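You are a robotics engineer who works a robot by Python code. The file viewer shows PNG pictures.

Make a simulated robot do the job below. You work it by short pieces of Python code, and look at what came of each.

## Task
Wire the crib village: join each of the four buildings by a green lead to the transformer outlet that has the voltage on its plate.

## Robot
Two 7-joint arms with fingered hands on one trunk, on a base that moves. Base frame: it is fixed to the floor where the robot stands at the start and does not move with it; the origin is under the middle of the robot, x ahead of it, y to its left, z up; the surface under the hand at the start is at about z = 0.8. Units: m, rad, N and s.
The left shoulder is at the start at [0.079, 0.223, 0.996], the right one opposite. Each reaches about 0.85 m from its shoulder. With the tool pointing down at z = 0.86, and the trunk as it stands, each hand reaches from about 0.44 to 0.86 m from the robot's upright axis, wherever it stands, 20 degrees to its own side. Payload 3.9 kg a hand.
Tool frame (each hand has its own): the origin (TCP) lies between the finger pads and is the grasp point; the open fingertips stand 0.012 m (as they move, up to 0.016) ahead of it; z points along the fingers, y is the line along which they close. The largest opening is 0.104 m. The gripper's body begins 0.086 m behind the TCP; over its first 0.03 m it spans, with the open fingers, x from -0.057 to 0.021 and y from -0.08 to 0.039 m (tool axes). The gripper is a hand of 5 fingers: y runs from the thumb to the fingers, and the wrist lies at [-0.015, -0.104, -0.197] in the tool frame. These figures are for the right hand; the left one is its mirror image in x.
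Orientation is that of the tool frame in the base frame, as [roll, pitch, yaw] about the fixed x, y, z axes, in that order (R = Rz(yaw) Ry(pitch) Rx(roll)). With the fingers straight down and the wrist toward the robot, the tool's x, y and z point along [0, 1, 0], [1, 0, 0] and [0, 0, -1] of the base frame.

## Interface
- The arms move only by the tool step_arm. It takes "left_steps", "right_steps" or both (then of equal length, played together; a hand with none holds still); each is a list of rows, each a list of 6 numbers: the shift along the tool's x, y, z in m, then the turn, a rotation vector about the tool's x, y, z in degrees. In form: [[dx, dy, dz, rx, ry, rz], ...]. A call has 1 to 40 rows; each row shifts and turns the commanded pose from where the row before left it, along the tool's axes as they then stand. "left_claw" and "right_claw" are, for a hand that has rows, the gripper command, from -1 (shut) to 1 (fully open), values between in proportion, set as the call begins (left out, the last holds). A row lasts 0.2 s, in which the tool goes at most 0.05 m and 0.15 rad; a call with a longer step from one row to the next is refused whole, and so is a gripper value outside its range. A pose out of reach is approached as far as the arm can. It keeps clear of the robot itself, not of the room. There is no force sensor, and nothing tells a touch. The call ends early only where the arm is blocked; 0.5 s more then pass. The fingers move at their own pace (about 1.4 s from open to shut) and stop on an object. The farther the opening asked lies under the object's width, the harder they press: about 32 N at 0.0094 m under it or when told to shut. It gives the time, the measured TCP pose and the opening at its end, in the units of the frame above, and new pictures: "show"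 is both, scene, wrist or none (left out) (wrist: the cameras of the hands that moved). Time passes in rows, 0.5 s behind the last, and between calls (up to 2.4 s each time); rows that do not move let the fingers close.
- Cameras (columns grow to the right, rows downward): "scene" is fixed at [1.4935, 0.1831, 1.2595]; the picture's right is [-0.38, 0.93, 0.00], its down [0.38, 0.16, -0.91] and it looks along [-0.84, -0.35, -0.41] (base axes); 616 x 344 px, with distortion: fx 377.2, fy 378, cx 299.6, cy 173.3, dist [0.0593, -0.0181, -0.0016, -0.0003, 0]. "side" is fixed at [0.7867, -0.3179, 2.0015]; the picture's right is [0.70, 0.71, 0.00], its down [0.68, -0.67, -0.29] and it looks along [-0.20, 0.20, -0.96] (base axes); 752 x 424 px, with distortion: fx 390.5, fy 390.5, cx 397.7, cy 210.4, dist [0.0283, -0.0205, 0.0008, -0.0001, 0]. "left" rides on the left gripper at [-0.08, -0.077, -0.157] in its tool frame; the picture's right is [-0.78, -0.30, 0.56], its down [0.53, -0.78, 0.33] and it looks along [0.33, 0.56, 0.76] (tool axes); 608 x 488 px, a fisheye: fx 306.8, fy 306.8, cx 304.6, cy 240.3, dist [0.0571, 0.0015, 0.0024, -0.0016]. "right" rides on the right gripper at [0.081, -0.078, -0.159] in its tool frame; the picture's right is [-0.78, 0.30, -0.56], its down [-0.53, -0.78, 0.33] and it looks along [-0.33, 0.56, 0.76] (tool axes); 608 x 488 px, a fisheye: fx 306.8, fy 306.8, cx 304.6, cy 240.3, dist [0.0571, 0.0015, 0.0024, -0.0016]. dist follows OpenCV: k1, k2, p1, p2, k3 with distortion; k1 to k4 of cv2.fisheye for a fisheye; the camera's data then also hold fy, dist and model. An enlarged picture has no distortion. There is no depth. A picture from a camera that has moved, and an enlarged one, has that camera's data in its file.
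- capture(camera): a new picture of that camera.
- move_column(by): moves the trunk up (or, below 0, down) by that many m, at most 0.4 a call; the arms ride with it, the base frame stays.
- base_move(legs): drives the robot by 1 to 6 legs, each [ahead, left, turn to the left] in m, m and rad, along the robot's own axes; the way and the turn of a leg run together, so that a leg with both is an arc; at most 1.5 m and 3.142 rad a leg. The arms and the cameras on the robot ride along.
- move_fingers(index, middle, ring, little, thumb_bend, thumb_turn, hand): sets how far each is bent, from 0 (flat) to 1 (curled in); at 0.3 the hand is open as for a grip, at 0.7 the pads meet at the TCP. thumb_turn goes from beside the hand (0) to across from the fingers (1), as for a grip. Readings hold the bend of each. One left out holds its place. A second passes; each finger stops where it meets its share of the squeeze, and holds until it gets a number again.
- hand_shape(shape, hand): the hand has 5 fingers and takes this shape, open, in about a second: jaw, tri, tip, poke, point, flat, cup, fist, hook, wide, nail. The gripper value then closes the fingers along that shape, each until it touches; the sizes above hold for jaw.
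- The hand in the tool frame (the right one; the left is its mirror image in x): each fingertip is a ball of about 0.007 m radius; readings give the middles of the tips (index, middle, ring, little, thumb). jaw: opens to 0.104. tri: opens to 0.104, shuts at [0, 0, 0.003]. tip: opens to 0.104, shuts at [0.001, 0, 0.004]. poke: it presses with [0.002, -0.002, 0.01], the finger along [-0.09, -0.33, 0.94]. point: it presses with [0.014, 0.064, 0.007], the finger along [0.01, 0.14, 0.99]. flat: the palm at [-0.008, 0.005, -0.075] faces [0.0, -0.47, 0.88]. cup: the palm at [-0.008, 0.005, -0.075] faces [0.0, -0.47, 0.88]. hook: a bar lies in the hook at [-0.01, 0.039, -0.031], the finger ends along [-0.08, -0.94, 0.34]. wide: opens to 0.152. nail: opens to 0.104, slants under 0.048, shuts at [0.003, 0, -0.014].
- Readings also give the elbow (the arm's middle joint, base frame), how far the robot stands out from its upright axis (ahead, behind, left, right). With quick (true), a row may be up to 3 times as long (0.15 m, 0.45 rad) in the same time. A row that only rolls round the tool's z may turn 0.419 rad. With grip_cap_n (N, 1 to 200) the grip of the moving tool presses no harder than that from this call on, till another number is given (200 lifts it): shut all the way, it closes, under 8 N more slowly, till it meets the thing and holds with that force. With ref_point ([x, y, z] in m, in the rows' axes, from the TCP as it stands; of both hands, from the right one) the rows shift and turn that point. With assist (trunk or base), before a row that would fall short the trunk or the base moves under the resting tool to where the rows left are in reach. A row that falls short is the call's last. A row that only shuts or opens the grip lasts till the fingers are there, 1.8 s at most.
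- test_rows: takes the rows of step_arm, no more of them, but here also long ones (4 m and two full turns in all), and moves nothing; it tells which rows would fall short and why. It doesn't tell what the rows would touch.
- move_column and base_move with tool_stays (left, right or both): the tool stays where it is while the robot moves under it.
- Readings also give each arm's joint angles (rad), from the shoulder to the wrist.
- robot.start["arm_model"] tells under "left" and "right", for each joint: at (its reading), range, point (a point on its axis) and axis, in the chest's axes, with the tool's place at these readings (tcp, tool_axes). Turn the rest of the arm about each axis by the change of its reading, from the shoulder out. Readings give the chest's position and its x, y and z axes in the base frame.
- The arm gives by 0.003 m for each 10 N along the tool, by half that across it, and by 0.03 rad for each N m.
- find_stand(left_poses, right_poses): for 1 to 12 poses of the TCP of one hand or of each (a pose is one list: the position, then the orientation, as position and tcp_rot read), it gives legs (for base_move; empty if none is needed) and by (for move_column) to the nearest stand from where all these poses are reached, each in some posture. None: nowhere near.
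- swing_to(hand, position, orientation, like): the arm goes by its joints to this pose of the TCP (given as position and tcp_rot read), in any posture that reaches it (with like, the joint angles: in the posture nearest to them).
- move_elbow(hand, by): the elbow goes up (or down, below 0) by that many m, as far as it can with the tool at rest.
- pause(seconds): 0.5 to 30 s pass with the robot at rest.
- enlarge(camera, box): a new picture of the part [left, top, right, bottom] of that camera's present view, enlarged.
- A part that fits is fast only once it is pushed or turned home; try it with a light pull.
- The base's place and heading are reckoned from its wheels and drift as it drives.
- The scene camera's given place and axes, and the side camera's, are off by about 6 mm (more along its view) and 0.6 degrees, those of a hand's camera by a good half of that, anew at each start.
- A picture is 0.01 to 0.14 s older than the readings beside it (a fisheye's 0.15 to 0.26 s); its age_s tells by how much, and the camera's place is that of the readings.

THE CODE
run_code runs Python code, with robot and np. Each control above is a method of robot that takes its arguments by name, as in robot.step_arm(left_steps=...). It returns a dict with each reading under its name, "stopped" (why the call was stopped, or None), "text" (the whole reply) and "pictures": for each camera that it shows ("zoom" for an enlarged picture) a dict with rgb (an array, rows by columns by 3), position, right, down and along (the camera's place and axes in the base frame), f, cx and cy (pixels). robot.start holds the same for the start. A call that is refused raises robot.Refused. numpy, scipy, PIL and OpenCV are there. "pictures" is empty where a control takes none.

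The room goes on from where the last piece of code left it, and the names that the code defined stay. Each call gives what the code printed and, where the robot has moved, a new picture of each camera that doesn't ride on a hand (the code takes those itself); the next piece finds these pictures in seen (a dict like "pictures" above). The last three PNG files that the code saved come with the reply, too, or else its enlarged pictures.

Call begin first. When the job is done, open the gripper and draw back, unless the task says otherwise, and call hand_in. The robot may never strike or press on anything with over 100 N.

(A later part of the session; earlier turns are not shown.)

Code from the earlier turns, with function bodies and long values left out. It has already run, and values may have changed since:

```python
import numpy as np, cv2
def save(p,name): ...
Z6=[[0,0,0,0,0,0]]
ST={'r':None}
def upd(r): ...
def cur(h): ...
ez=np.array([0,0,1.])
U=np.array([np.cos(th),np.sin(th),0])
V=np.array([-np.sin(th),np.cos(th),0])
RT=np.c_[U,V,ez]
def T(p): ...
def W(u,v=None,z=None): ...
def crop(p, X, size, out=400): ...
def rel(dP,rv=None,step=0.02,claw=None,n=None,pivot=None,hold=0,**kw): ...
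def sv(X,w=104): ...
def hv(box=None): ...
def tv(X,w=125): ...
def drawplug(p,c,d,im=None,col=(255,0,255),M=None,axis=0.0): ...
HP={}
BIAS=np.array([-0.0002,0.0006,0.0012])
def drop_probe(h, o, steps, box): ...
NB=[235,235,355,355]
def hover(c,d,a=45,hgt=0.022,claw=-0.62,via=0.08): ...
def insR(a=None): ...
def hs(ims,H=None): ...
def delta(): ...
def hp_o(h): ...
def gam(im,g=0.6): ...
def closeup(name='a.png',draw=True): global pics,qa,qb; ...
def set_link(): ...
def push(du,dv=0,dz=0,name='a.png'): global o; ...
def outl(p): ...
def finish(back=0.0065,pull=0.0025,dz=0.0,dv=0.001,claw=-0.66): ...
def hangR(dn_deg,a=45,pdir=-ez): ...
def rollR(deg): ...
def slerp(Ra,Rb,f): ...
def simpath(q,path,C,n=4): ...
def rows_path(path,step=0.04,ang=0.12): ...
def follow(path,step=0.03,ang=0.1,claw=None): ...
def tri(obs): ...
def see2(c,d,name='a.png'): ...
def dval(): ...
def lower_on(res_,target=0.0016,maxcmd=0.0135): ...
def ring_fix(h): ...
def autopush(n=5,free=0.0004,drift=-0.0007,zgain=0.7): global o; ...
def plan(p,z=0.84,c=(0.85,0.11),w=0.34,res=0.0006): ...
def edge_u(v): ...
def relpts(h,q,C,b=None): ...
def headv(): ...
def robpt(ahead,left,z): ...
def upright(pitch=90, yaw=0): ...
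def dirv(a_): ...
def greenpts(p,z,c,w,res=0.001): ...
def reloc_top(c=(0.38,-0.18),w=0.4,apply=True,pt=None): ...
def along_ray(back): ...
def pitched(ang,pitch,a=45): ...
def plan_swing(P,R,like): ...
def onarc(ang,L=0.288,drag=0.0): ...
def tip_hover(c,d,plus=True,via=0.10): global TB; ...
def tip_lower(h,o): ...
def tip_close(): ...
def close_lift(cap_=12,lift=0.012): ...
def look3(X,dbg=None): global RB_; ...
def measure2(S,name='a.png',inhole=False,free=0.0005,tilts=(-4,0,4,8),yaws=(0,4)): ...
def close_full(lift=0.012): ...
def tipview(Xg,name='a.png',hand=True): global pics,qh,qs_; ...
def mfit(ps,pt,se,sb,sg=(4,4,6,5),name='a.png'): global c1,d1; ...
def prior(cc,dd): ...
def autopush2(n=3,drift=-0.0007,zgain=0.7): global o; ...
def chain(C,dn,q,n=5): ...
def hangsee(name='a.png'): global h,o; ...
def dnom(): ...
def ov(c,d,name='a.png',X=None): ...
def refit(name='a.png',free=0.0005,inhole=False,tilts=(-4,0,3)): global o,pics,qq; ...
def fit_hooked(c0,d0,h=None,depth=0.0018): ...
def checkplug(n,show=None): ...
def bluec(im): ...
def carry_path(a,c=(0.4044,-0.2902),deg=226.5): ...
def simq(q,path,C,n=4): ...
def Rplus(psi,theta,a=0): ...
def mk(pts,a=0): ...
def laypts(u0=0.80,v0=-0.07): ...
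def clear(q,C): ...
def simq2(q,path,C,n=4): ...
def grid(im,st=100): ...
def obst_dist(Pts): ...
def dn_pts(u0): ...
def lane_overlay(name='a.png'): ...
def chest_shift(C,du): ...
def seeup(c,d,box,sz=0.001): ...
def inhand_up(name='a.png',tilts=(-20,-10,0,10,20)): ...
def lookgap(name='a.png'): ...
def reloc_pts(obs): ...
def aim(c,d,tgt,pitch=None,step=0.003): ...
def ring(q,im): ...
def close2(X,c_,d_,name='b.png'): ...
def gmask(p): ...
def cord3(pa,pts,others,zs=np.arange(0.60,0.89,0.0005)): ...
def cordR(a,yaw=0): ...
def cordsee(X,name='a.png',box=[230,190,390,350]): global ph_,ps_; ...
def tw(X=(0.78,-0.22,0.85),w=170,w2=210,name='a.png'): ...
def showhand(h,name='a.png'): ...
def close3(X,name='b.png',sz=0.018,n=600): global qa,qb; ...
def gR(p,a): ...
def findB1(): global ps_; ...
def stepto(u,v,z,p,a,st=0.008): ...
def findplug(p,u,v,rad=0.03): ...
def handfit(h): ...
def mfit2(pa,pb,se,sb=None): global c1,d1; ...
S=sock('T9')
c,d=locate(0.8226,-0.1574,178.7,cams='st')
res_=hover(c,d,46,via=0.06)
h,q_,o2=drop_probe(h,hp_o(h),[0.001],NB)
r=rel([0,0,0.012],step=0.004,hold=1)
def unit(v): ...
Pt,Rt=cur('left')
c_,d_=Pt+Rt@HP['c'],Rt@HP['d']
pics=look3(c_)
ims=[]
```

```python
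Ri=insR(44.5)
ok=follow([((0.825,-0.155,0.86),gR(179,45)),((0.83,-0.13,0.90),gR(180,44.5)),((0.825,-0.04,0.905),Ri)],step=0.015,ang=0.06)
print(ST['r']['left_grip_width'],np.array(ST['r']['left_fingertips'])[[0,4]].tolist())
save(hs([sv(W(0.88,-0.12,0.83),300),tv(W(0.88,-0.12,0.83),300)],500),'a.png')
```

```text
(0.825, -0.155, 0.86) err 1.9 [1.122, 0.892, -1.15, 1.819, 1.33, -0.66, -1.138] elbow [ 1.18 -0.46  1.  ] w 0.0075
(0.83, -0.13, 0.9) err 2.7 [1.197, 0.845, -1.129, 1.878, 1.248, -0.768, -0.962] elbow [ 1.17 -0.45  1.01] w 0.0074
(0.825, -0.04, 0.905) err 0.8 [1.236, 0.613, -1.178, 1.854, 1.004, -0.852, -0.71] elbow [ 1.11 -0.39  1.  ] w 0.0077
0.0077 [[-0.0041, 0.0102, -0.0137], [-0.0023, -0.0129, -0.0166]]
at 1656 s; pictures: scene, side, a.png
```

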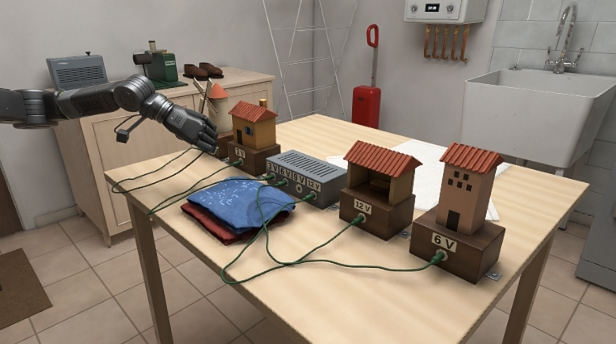

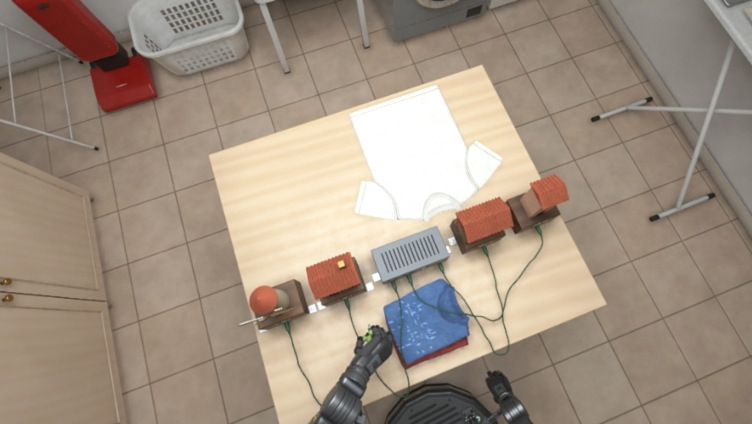

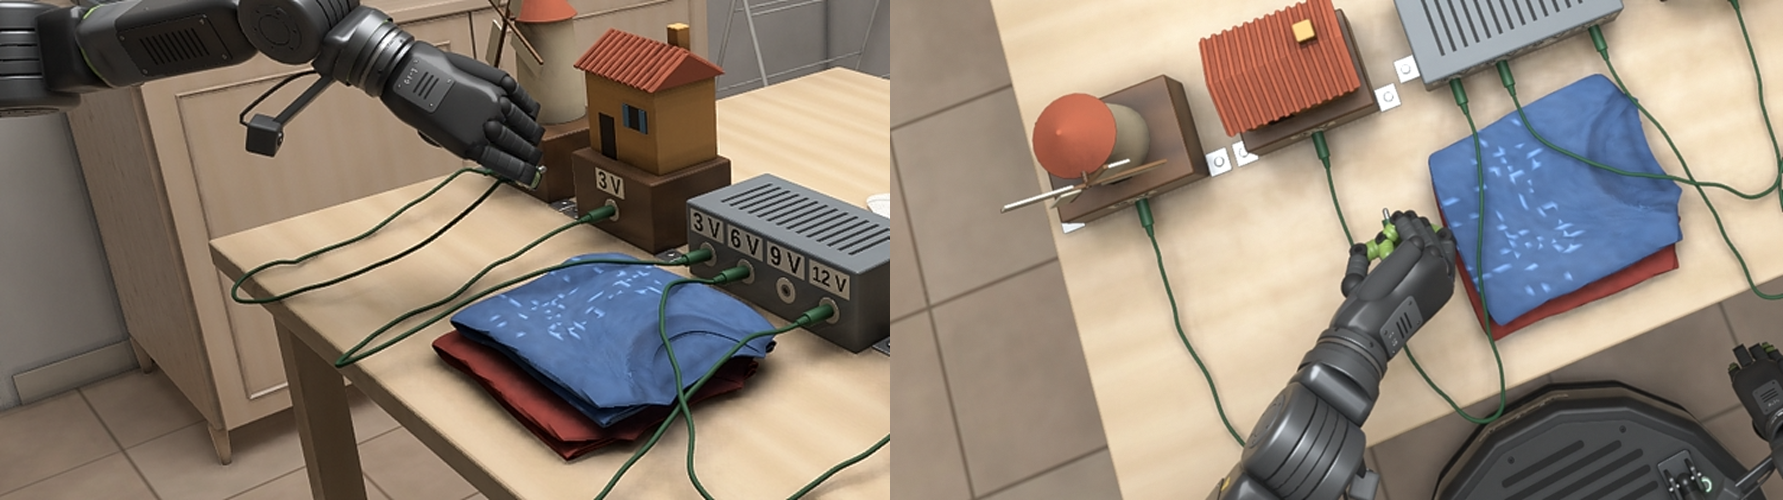

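```python
ok=follow([((0.81,0.06,0.905),Ri),((0.775,0.14,0.895),Ri),((0.757,0.162,0.885),Ri)],step=0.015,ang=0.06)
print(ST['r']['left_grip_width'],np.array(ST['r']['left_fingertips'])[[0,4]].tolist())
save(hs([sv(W(0.83,0.0,0.83),300),tv(W(0.83,0.0,0.83),300)],500),'a.png')
Pt,Rt=cur('left'); c_,d_=Pt+Rt@HP['c'],Rt@HP['d']
pics=look3(c_)
ims=[]
for p in pics:
    q=crop(p,c_,0.06,500); q['rgb']=gam(q['rgb'],0.7); ims.append(drawplug(q,c_,d_))
save(np.hstack(ims),'b.png'); print(T(c_),d_@RT,ST['r']['left_grip_width'])
```

```text
(0.81, 0.06, 0.905) err 2.2 [1.271, 0.314, -1.218, 1.676, 0.84, -0.925, -0.583] elbow [ 1.07 -0.31  0.99] w 0.0077
(0.775, 0.14, 0.895) err 1.3 [1.304, 0.059, -1.244, 1.365, 0.815, -0.857, -0.627] elbow [ 1.05 -0.23  1.  ] w 0.0081
(0.757, 0.162, 0.885) err 1.3 [1.311, -0.031, -1.253, 1.203, 0.838, -0.798, -0.688] elbow [ 1.05 -0.2   1.  ] w 0.0081
0.0081 [[-0.0041, 0.0102, -0.0137], [-0.0032, -0.0133, -0.016]]
reg shift [ 1.6 -1.4 -0.4] rot [-0.02 -0.1   0.08] n [443, 79] inl 514 med 0.30
[0.7612 0.1594 0.8913] [-0.9972 -0.0707  0.0238] 0.0081
at 1661 s; pictures: scene, side, a.png, b.png
```

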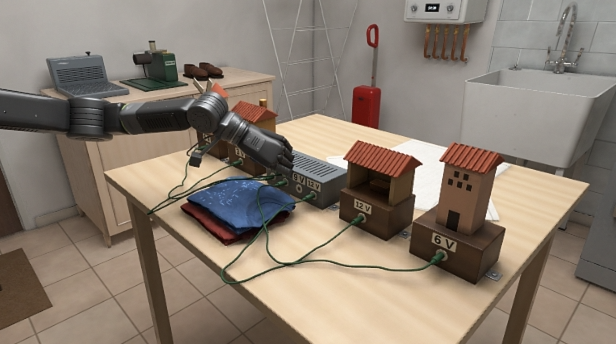

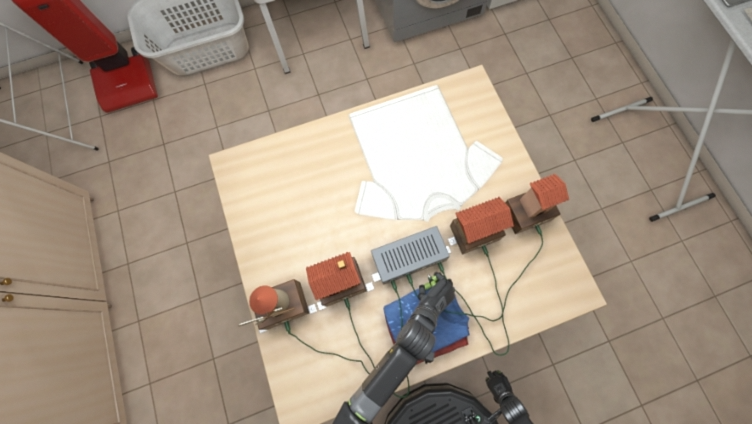

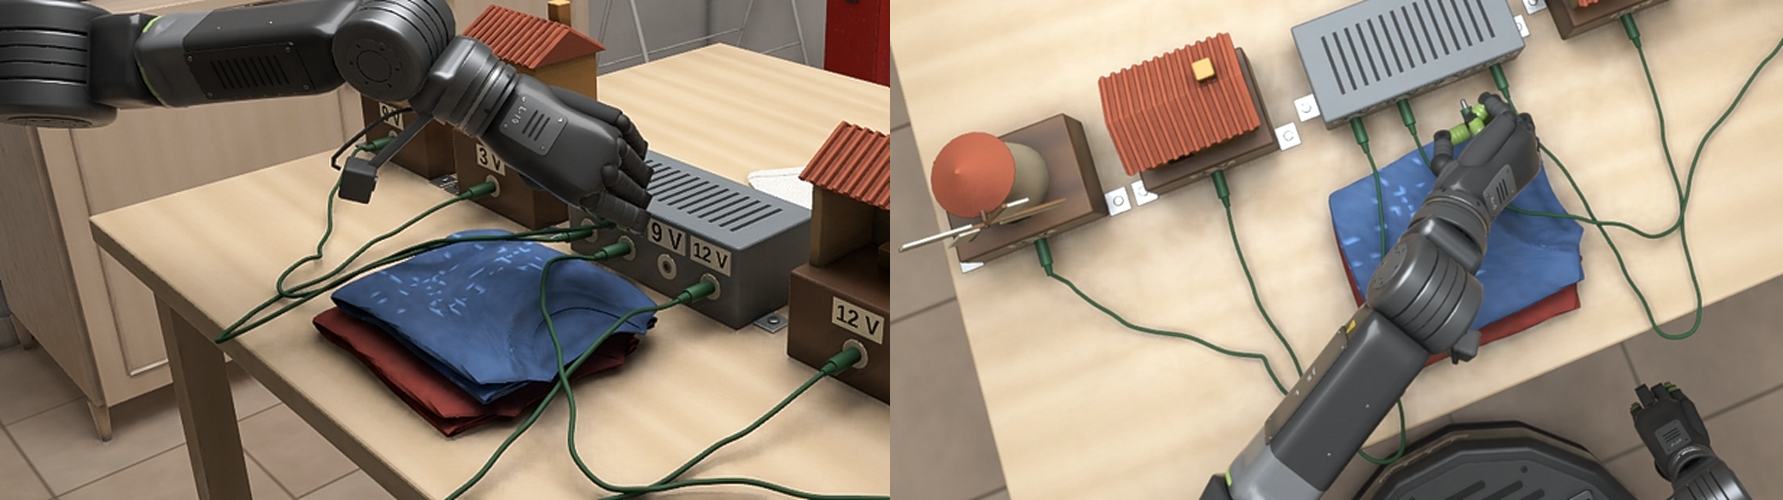

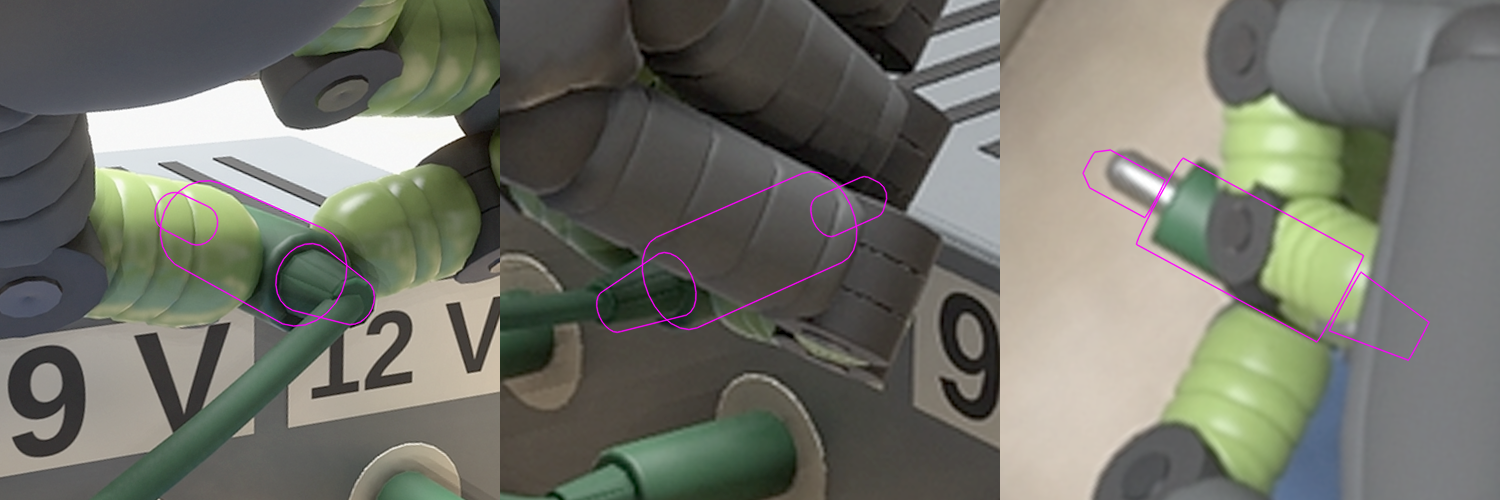

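```python
Pg=S+U*0.028-RT@BIAS-Ri@HP['c']
print(T(Pg),BIAS)
ok=follow([(tuple(T(Pg+ez*0.04).round(4)),Ri),(tuple(T(Pg+ez*0.018).round(4)),Ri)],step=0.006,ang=0.06)
robot.pause(seconds=0.5)
tipview(S+U*0.005+ez*0.018)
h=hv(S+U*0.04,300) if False else None
q=crop(pics[0],S+U*0.035+ez*0.008,0.14,700); q['rgb']=gam(q['rgb'],0.7)
save(hs([q,crop(pics[1],S+U*0.03+ez*0.01,0.12,700)],700),'b.png')
```

```text
[0.7382 0.1629 0.8238] [-0.0002  0.0006  0.0012]
(np.float64(0.7382), np.float64(0.1629), np.float64(0.8638)) err 2.0 [1.391, -0.044, -1.422, 1.077, 0.972, -0.641, -0.681] elbow [ 1.04 -0.19  1.02] w 0.0081
(np.float64(0.7382), np.float64(0.1629), np.float64(0.8418)) err 2.5 [1.395, -0.042, -1.503, 1.068, 0.969, -0.571, -0.627] elbow [ 1.04 -0.19  1.02] w 0.0081
reg shift [ 1.3 -0.9 -0. ] rot [-0.07 -0.03  0.03] n [295, 21] inl 313 med 0.32
tip rel socket (u,v,z) mm [ 9.12 -2.61 19.31]  yaw 4.0 pitch 1.6
w 0.0081 tcp [741.1 162.5 843.8] [[-0.0041, 0.0102, -0.0137], [-0.0013, -0.0121, -0.0162]] delta 3.2 back 7.5 side 2.6
at 1664 s; pictures: scene, side, a.png, b.png
```

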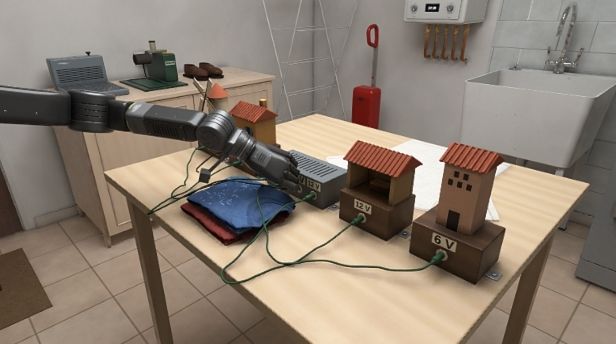

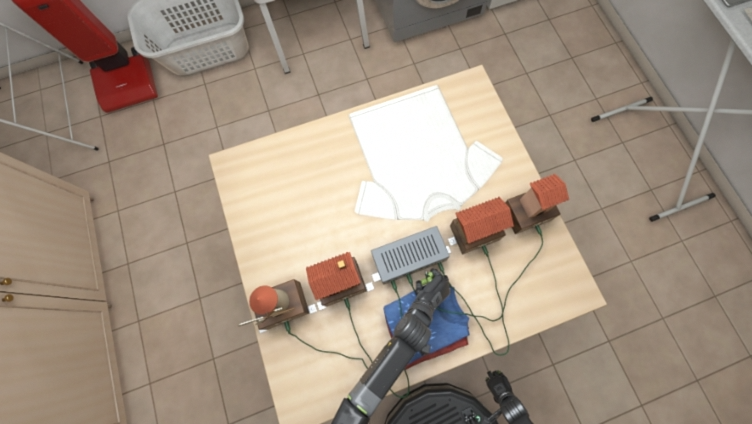

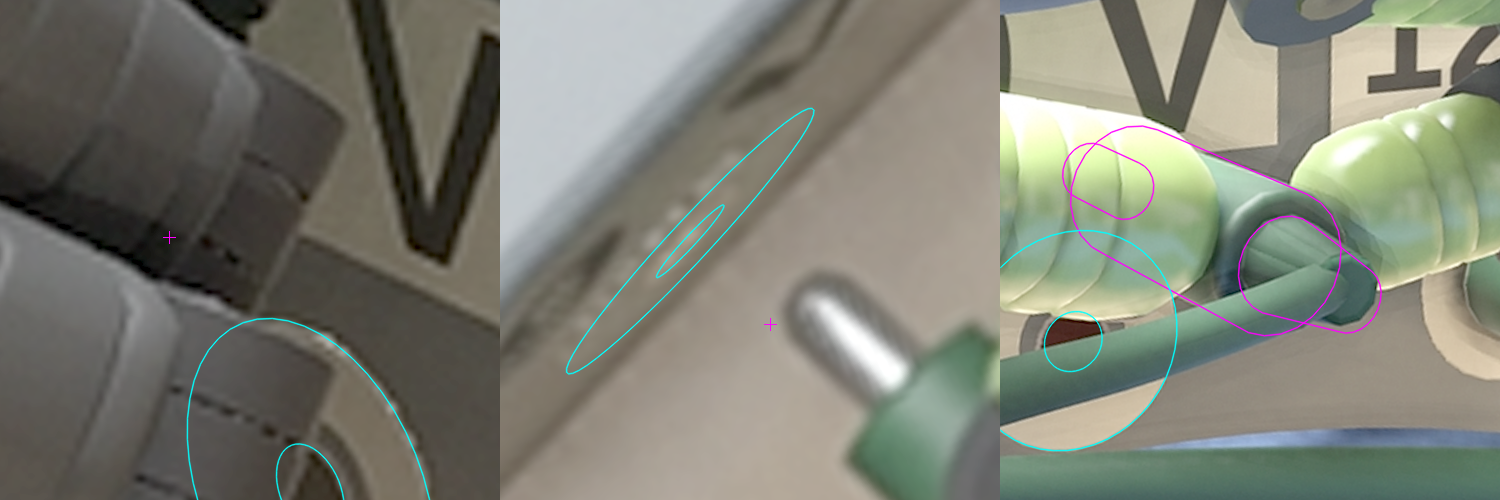

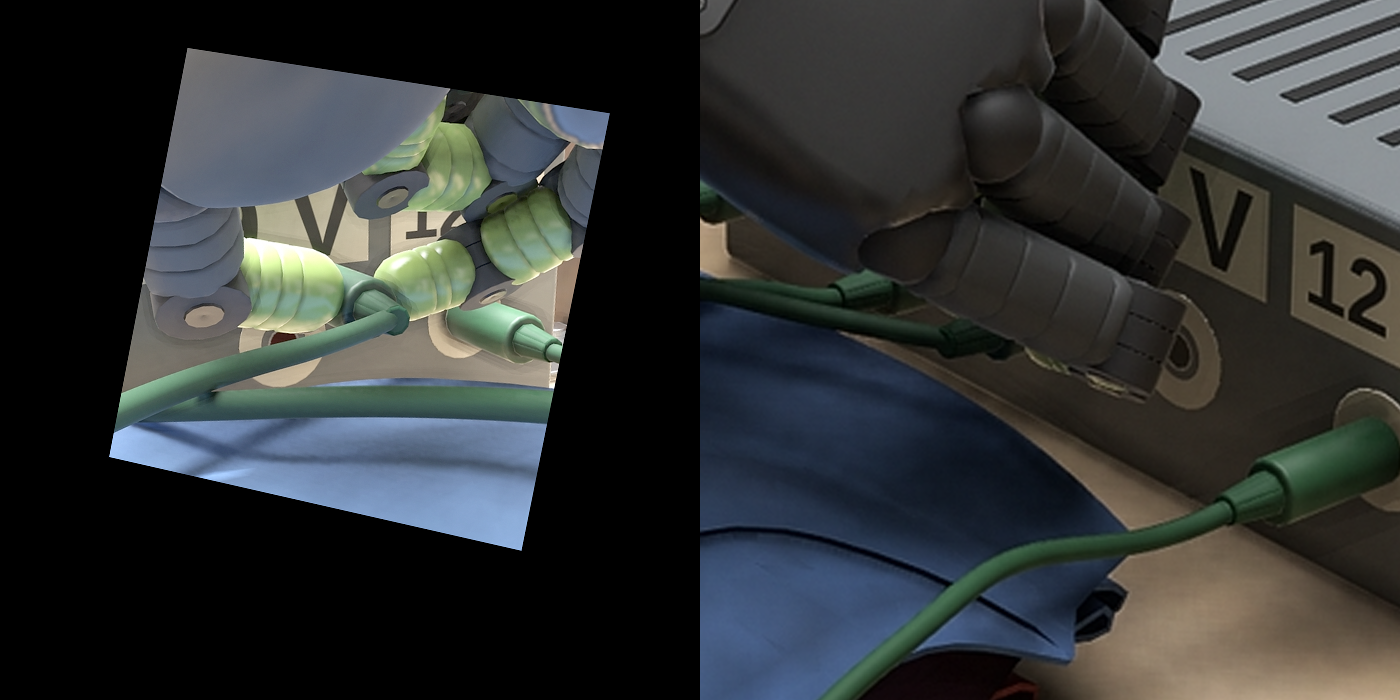

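```python
import inspect
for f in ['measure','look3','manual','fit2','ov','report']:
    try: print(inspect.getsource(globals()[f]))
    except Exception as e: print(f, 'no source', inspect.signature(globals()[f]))
HP['c']=HP['c']+Ri.T@(V*0.0015+U*0.001)
o=refit()
```

```text
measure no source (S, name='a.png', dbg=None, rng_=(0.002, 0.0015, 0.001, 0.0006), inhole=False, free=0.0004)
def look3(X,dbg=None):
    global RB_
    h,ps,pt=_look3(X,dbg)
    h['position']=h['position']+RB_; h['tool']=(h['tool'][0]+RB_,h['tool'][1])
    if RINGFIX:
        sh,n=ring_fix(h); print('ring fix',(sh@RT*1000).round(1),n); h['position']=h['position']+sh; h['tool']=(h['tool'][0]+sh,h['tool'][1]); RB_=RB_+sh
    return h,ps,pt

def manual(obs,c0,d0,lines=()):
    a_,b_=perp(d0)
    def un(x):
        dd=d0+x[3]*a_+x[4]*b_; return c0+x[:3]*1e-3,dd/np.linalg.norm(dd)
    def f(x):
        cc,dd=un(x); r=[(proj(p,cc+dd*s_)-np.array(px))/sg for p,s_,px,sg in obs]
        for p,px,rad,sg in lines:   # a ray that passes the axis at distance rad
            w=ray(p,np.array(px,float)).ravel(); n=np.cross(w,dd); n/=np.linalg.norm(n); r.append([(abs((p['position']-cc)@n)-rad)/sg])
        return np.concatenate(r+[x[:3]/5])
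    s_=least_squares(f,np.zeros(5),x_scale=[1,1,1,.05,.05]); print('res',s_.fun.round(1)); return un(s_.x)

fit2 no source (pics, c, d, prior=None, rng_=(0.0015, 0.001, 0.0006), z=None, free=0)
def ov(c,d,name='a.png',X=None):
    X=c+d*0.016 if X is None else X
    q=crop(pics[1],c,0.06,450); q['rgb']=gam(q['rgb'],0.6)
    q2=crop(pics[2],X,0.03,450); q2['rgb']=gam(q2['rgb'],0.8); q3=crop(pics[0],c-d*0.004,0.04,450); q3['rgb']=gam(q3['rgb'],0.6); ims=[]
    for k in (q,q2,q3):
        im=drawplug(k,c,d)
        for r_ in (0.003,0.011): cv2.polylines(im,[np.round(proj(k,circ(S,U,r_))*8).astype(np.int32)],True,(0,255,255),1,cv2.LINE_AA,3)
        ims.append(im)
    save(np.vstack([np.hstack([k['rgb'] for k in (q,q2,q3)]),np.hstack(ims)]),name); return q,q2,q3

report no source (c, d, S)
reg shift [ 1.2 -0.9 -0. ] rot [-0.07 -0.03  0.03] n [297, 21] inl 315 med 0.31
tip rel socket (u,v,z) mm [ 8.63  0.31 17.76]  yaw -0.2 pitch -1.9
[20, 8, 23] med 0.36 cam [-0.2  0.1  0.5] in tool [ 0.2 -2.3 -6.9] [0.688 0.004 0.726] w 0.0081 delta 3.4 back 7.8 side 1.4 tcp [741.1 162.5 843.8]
at 1664 s; pictures: a.png
```

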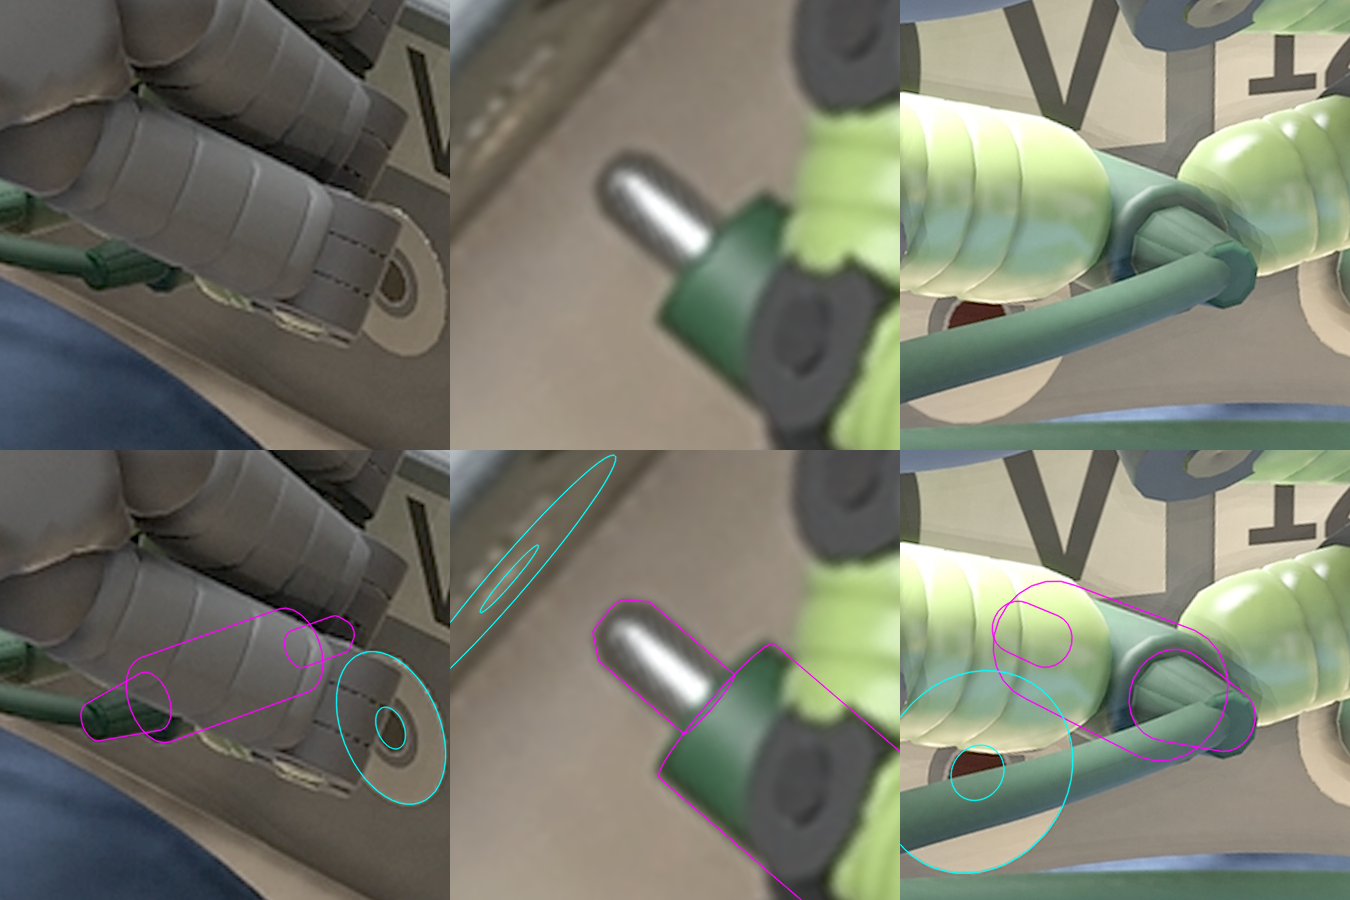

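```python
aim(o['c'],o['d'],(3.8,0,15),step=0.003)
rel(-ez*0.009,step=0.003,hold=1)
o=refit()
```

```text
reg shift [ 1.2 -1.7 -0.2] rot [-0.09 -0.03  0.05] n [260, 0] inl 257 med 0.28
tip rel socket (u,v,z) mm [ 4.27 -0.75  2.56]  yaw -0.9 pitch -8.5
[12, 3, 22] med 0.45 cam [-0.1 -0.2 -0.1] in tool [-0.3 -2.3 -6.5] [0.598 0.015 0.801] w 0.0076 delta 3.6 back 7.9 side 1.3 tcp [736.4 161.4 832.4]
at 1667 s; pictures: scene, side, a.png
```

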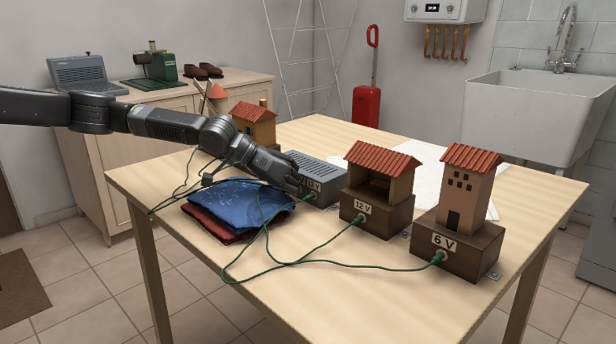

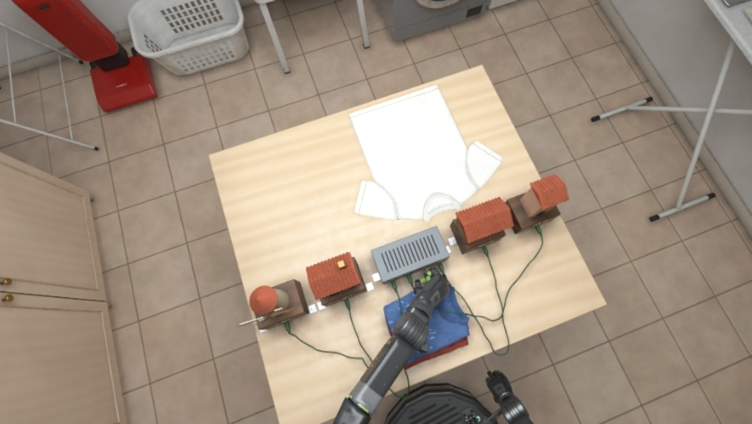

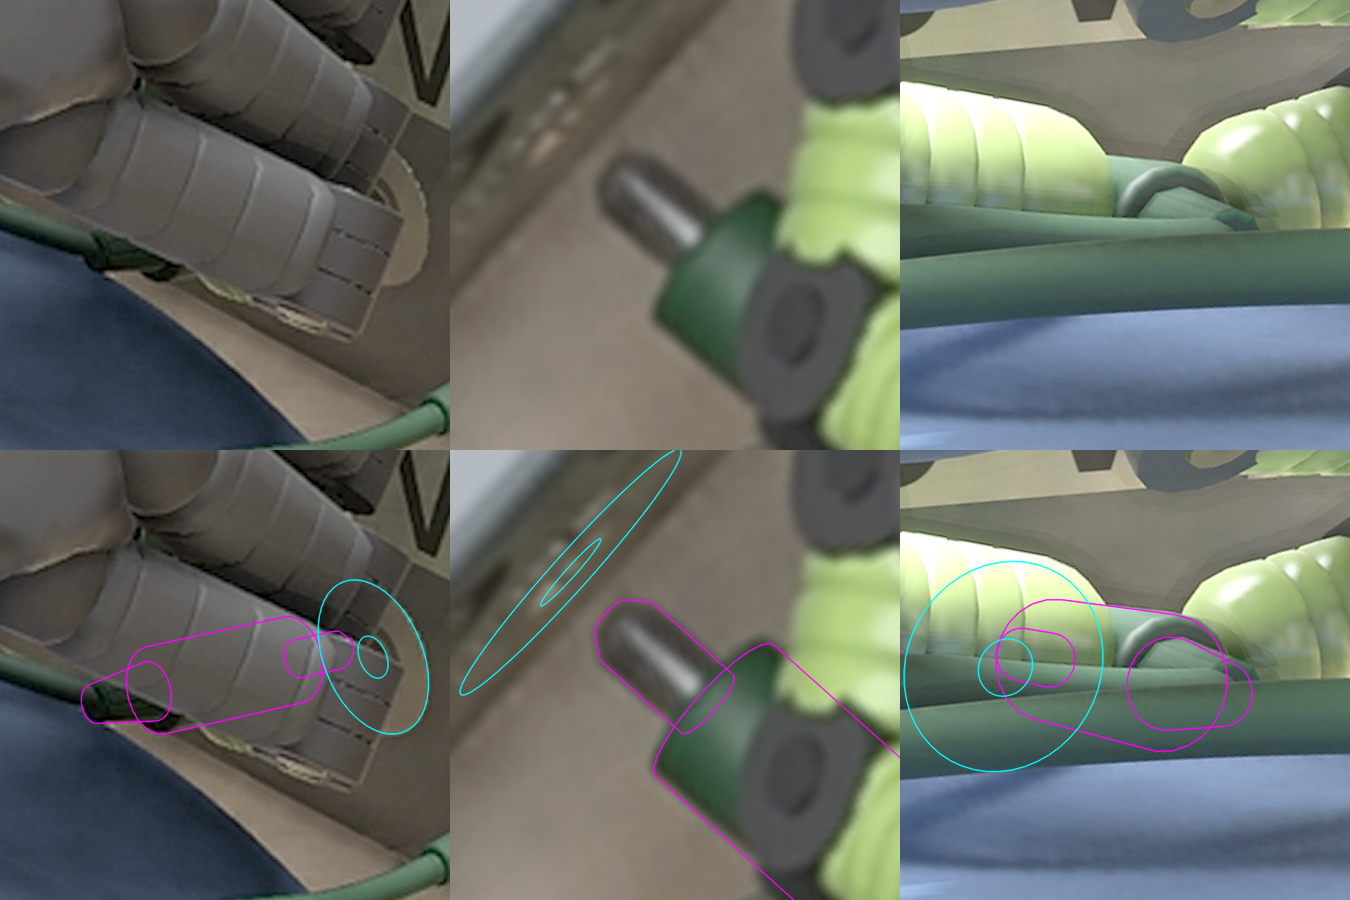

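```python
rel(-U*0.003+V*0.0007-ez*0.001,step=0.001,hold=1)
o=refit()
```

```text
reg shift [ 1.3 -1.3  0.2] rot [-0.1  -0.02  0.02] n [237, 0] inl 234 med 0.30
tip rel socket (u,v,z) mm [ 1.38 -0.14  0.9 ]  yaw 0.1 pitch -8.2
[13, 3, 24] med 0.42 cam [-0.2 -0.7 -0.4] in tool [-0.5 -2.  -5.7] [ 0.604 -0.003  0.797] w 0.0064 delta 2.7 back 7.9 side 0.5 tcp [734.  162.6 831.5]
at 1668 s; pictures: scene, side, a.png
```

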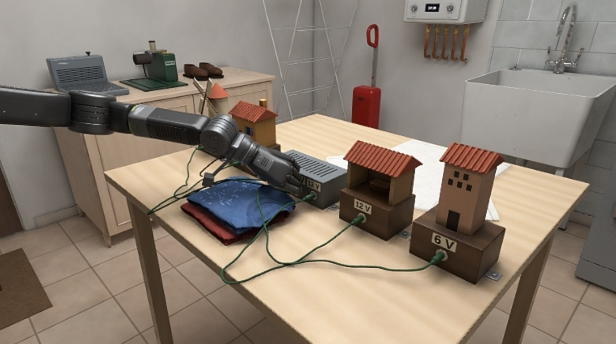

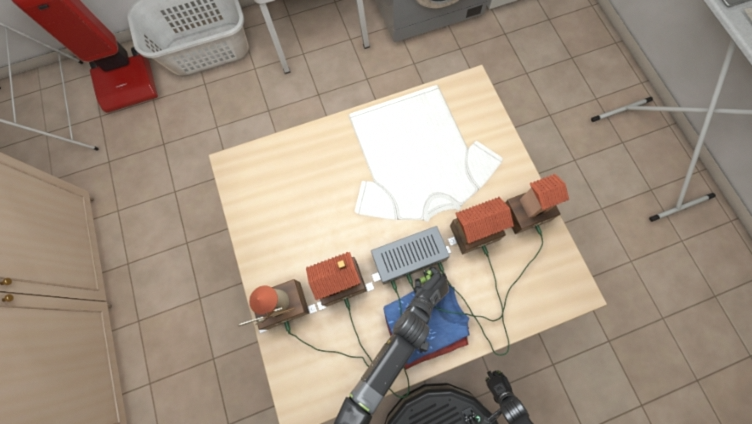

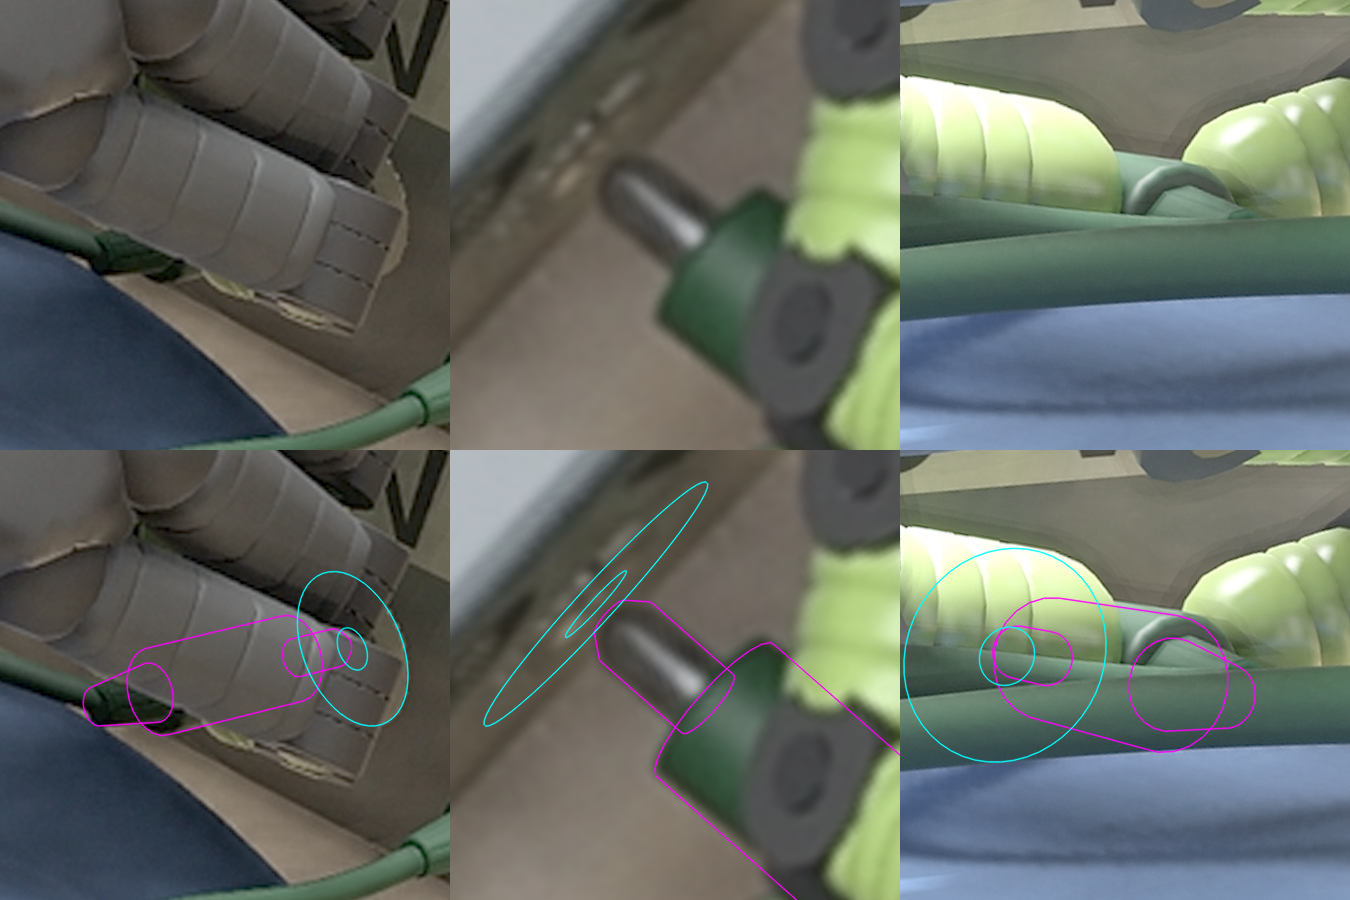

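```python
rel(-U*0.0035-ez*0.0002,step=0.001,hold=1)
o=refit(tilts=(-4,-2,0,2))
print(np.array(ST['r']['left_fingertips'])[[0,4]].tolist())
```

```text
reg shift [ 1.8 -1.9 -0.1] rot [-0.04 -0.02  0.04] n [233, 0] inl 230 med 0.33
tip rel socket (u,v,z) mm [-0.81  0.25 -0.84]  yaw -0.2 pitch -9.9
[12, 2, 24] med 0.55 cam [-0.5 -1.  -0.1] in tool [-2.1 -1.4 -5.5] [0.58  0.002 0.814] w 0.0062 delta 3.9 back 7.2 side -0.0 tcp [731.  162.7 831.4]
[[-0.0029, 0.0088, -0.0123], [-0.0035, -0.0117, -0.015]]
at 1669 s; pictures: scene, side, a.png
```

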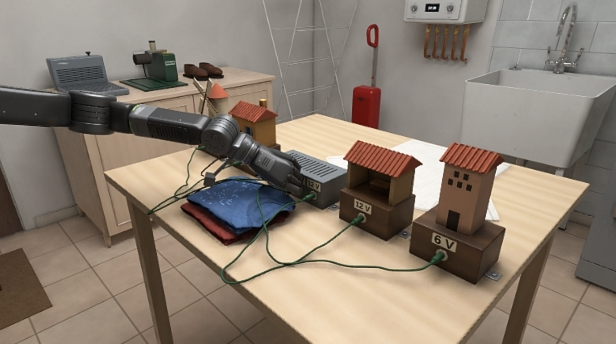

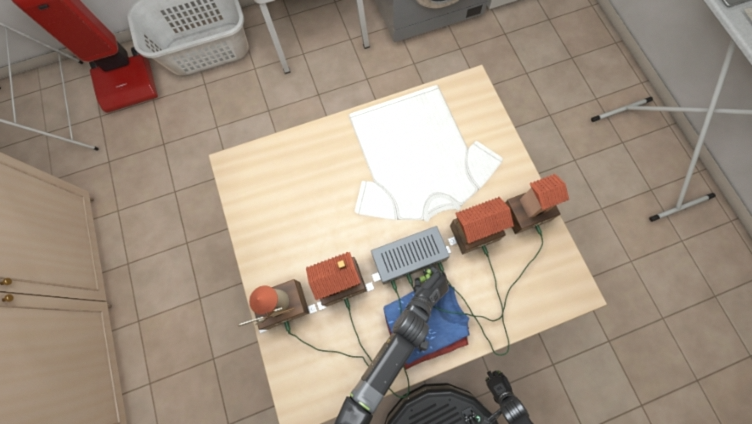

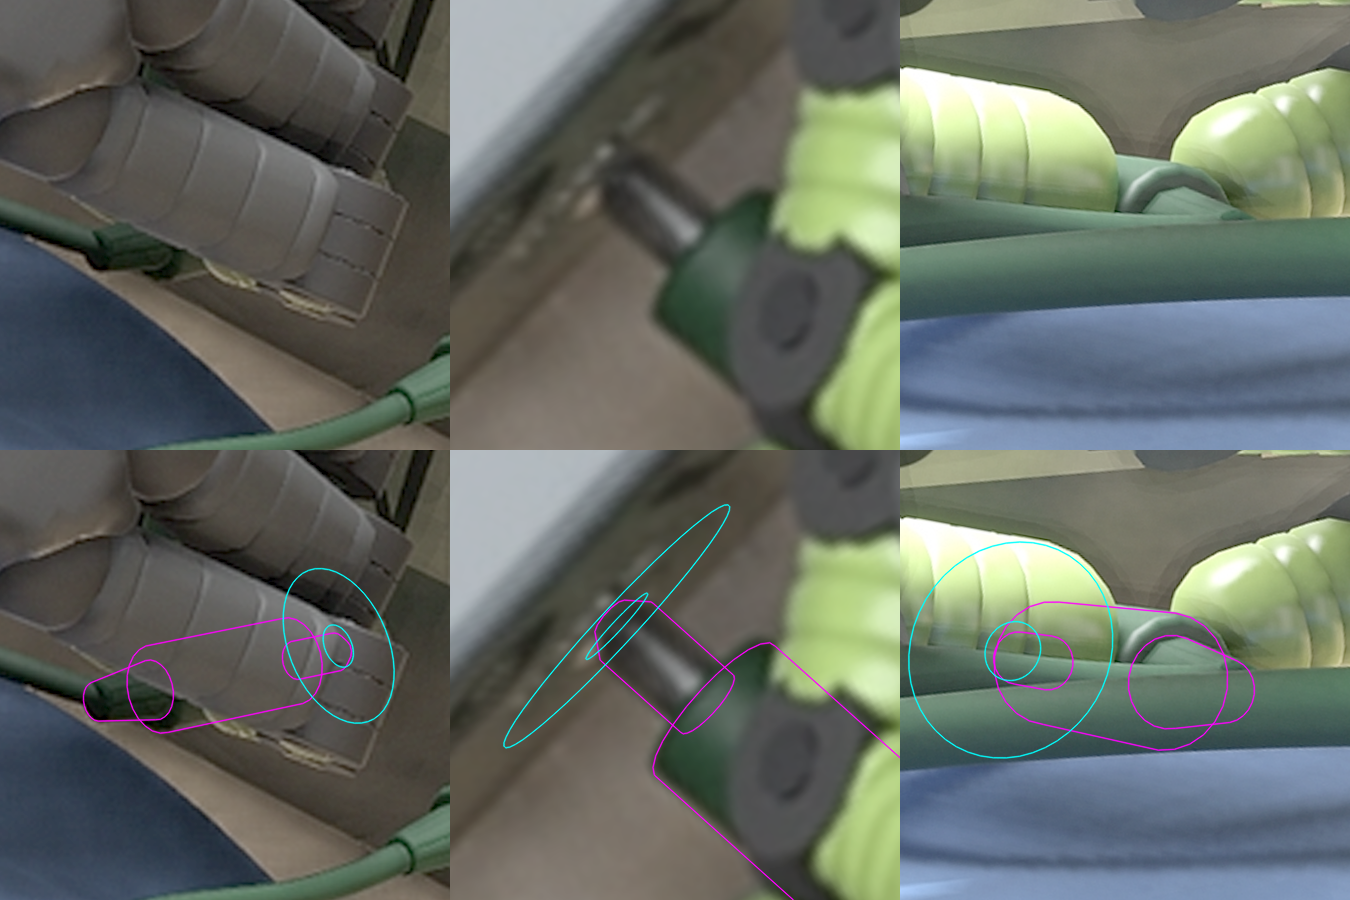

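```python
rel(ez*0.0009,step=0.001,hold=1)
o=refit(tilts=(-4,-2,0,2))
print(np.array(ST['r']['left_fingertips'])[[0,4]].tolist())
close3(S+U*0.004)
```

```text
reg shift [ 1.5 -1.6  0.1] rot [-0.07 -0.02  0.02] n [229, 0] inl 228 med 0.30
tip rel socket (u,v,z) mm [-0.95  0.2  -0.61]  yaw -0.9 pitch -9.9
[11, 3, 17] med 0.35 cam [-0.2 -0.6 -0.2] in tool [-2.3 -2.2 -5.7] [0.58  0.014 0.815] w 0.0063 delta 3.6 back 7.5 side 1.8 tcp [730.3 162.6 831.7]
[[-0.0039, 0.0109, -0.0128], [-0.0035, -0.0117, -0.015]]
at 1670 s; pictures: scene, side, a.png, b.png
```

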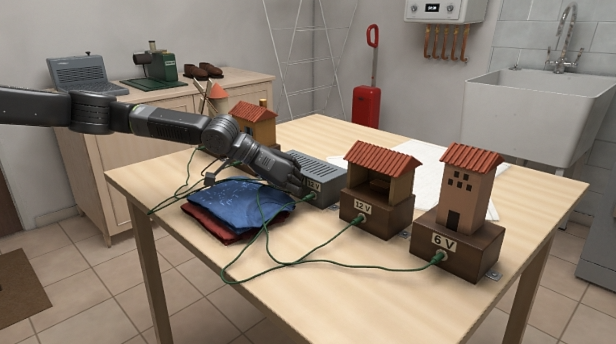

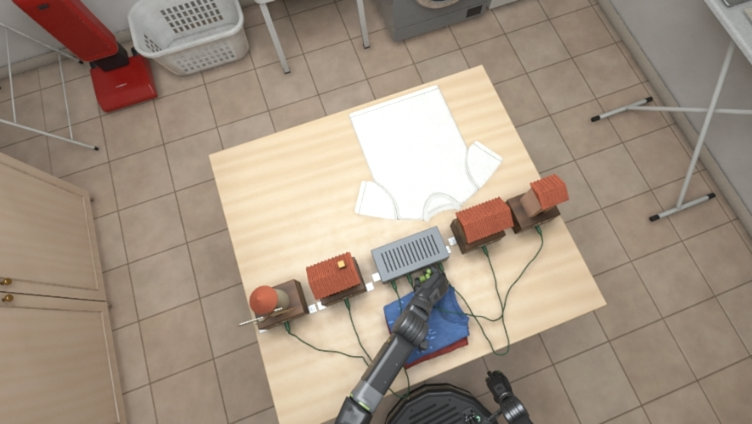

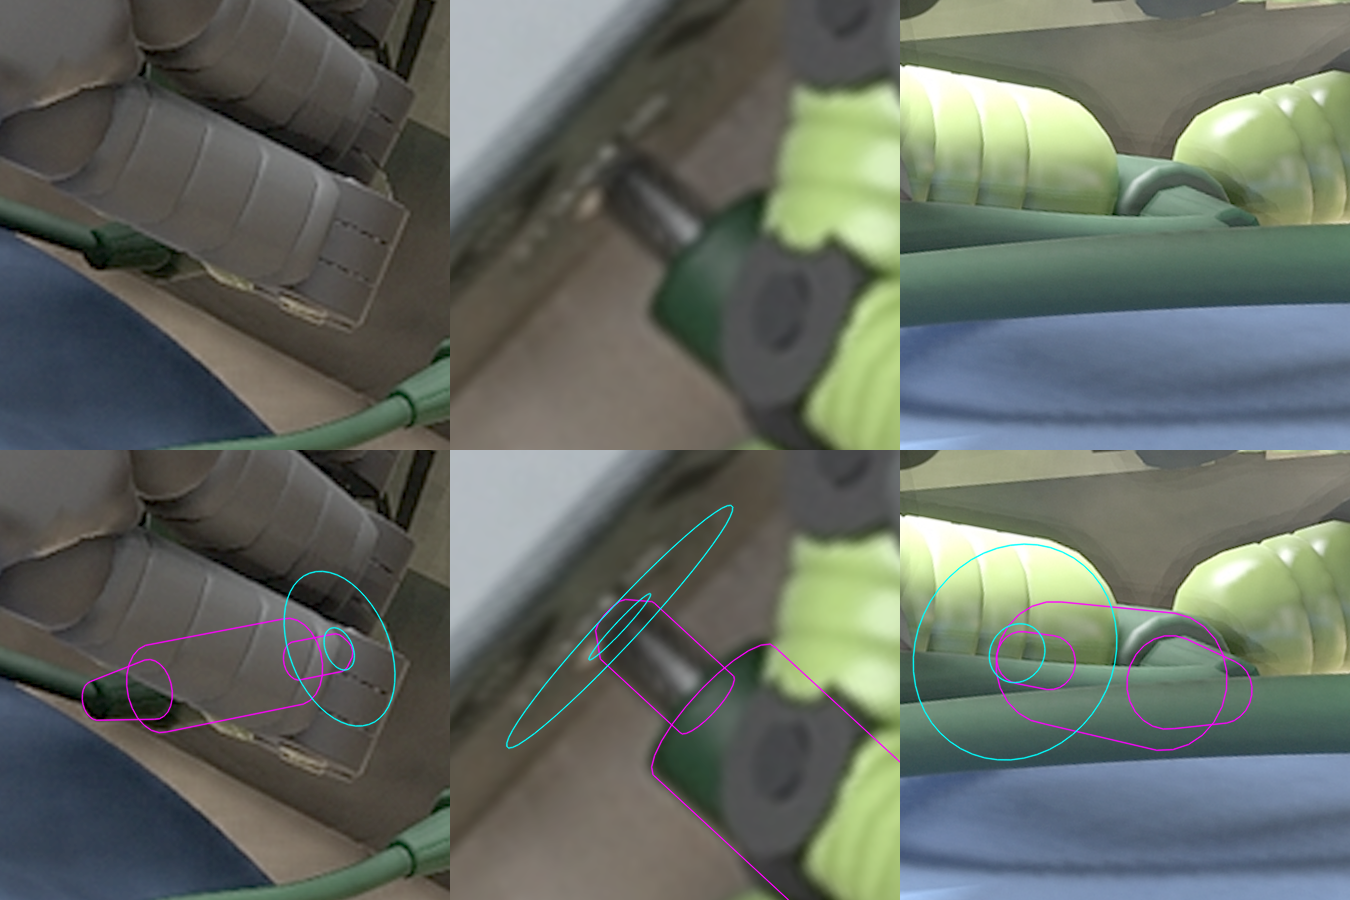

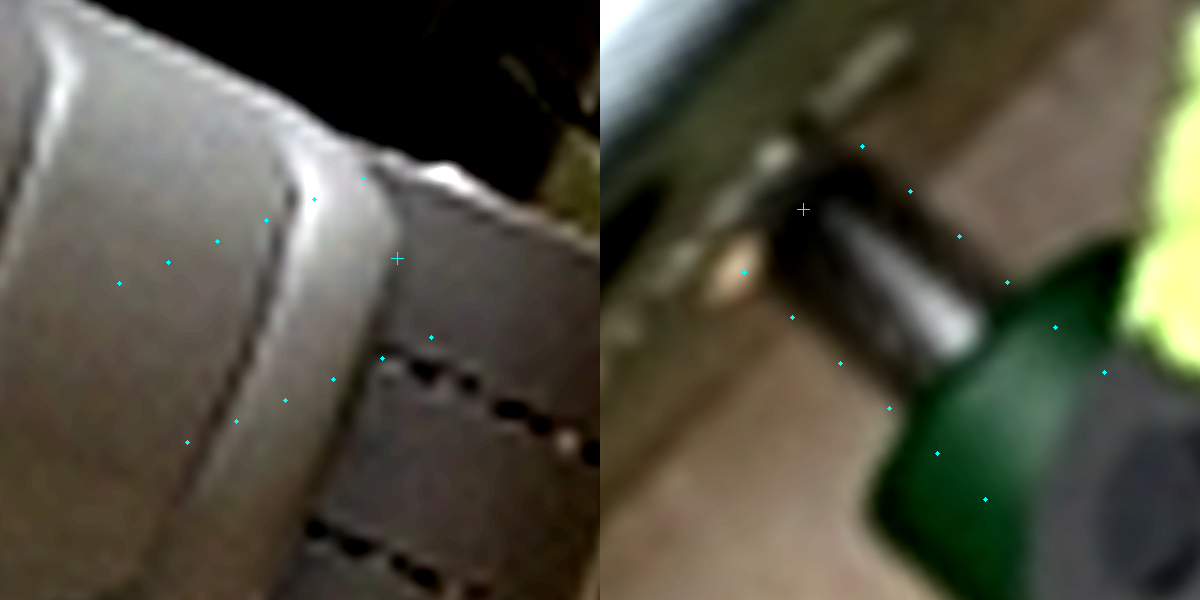

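```python
rel(U*0.0022+ez*0.0006,step=0.001,hold=1)
o=refit(tilts=(-2,0,2))
print(np.array(ST['r']['left_fingertips'])[[0,4]].tolist())
```

```text
reg shift [ 0.5 -2.1 -0.4] rot [-0.08 -0.03  0.07] n [242, 1] inl 242 med 0.33
tip rel socket (u,v,z) mm [ 0.75  0.33 -0.59]  yaw -1.3 pitch -12.2
[17, 3, 20] med 0.53 cam [-0.1 -0.6 -0.5] in tool [-3.  -1.8 -6.2] [0.546 0.024 0.838] w 0.0062 delta 3.6 back 6.9 side 1.4 tcp [730.9 162.3 833.1]
[[-0.0039, 0.0109, -0.0128], [-0.0035, -0.0117, -0.015]]
at 1671 s; pictures: scene, side, a.png
```

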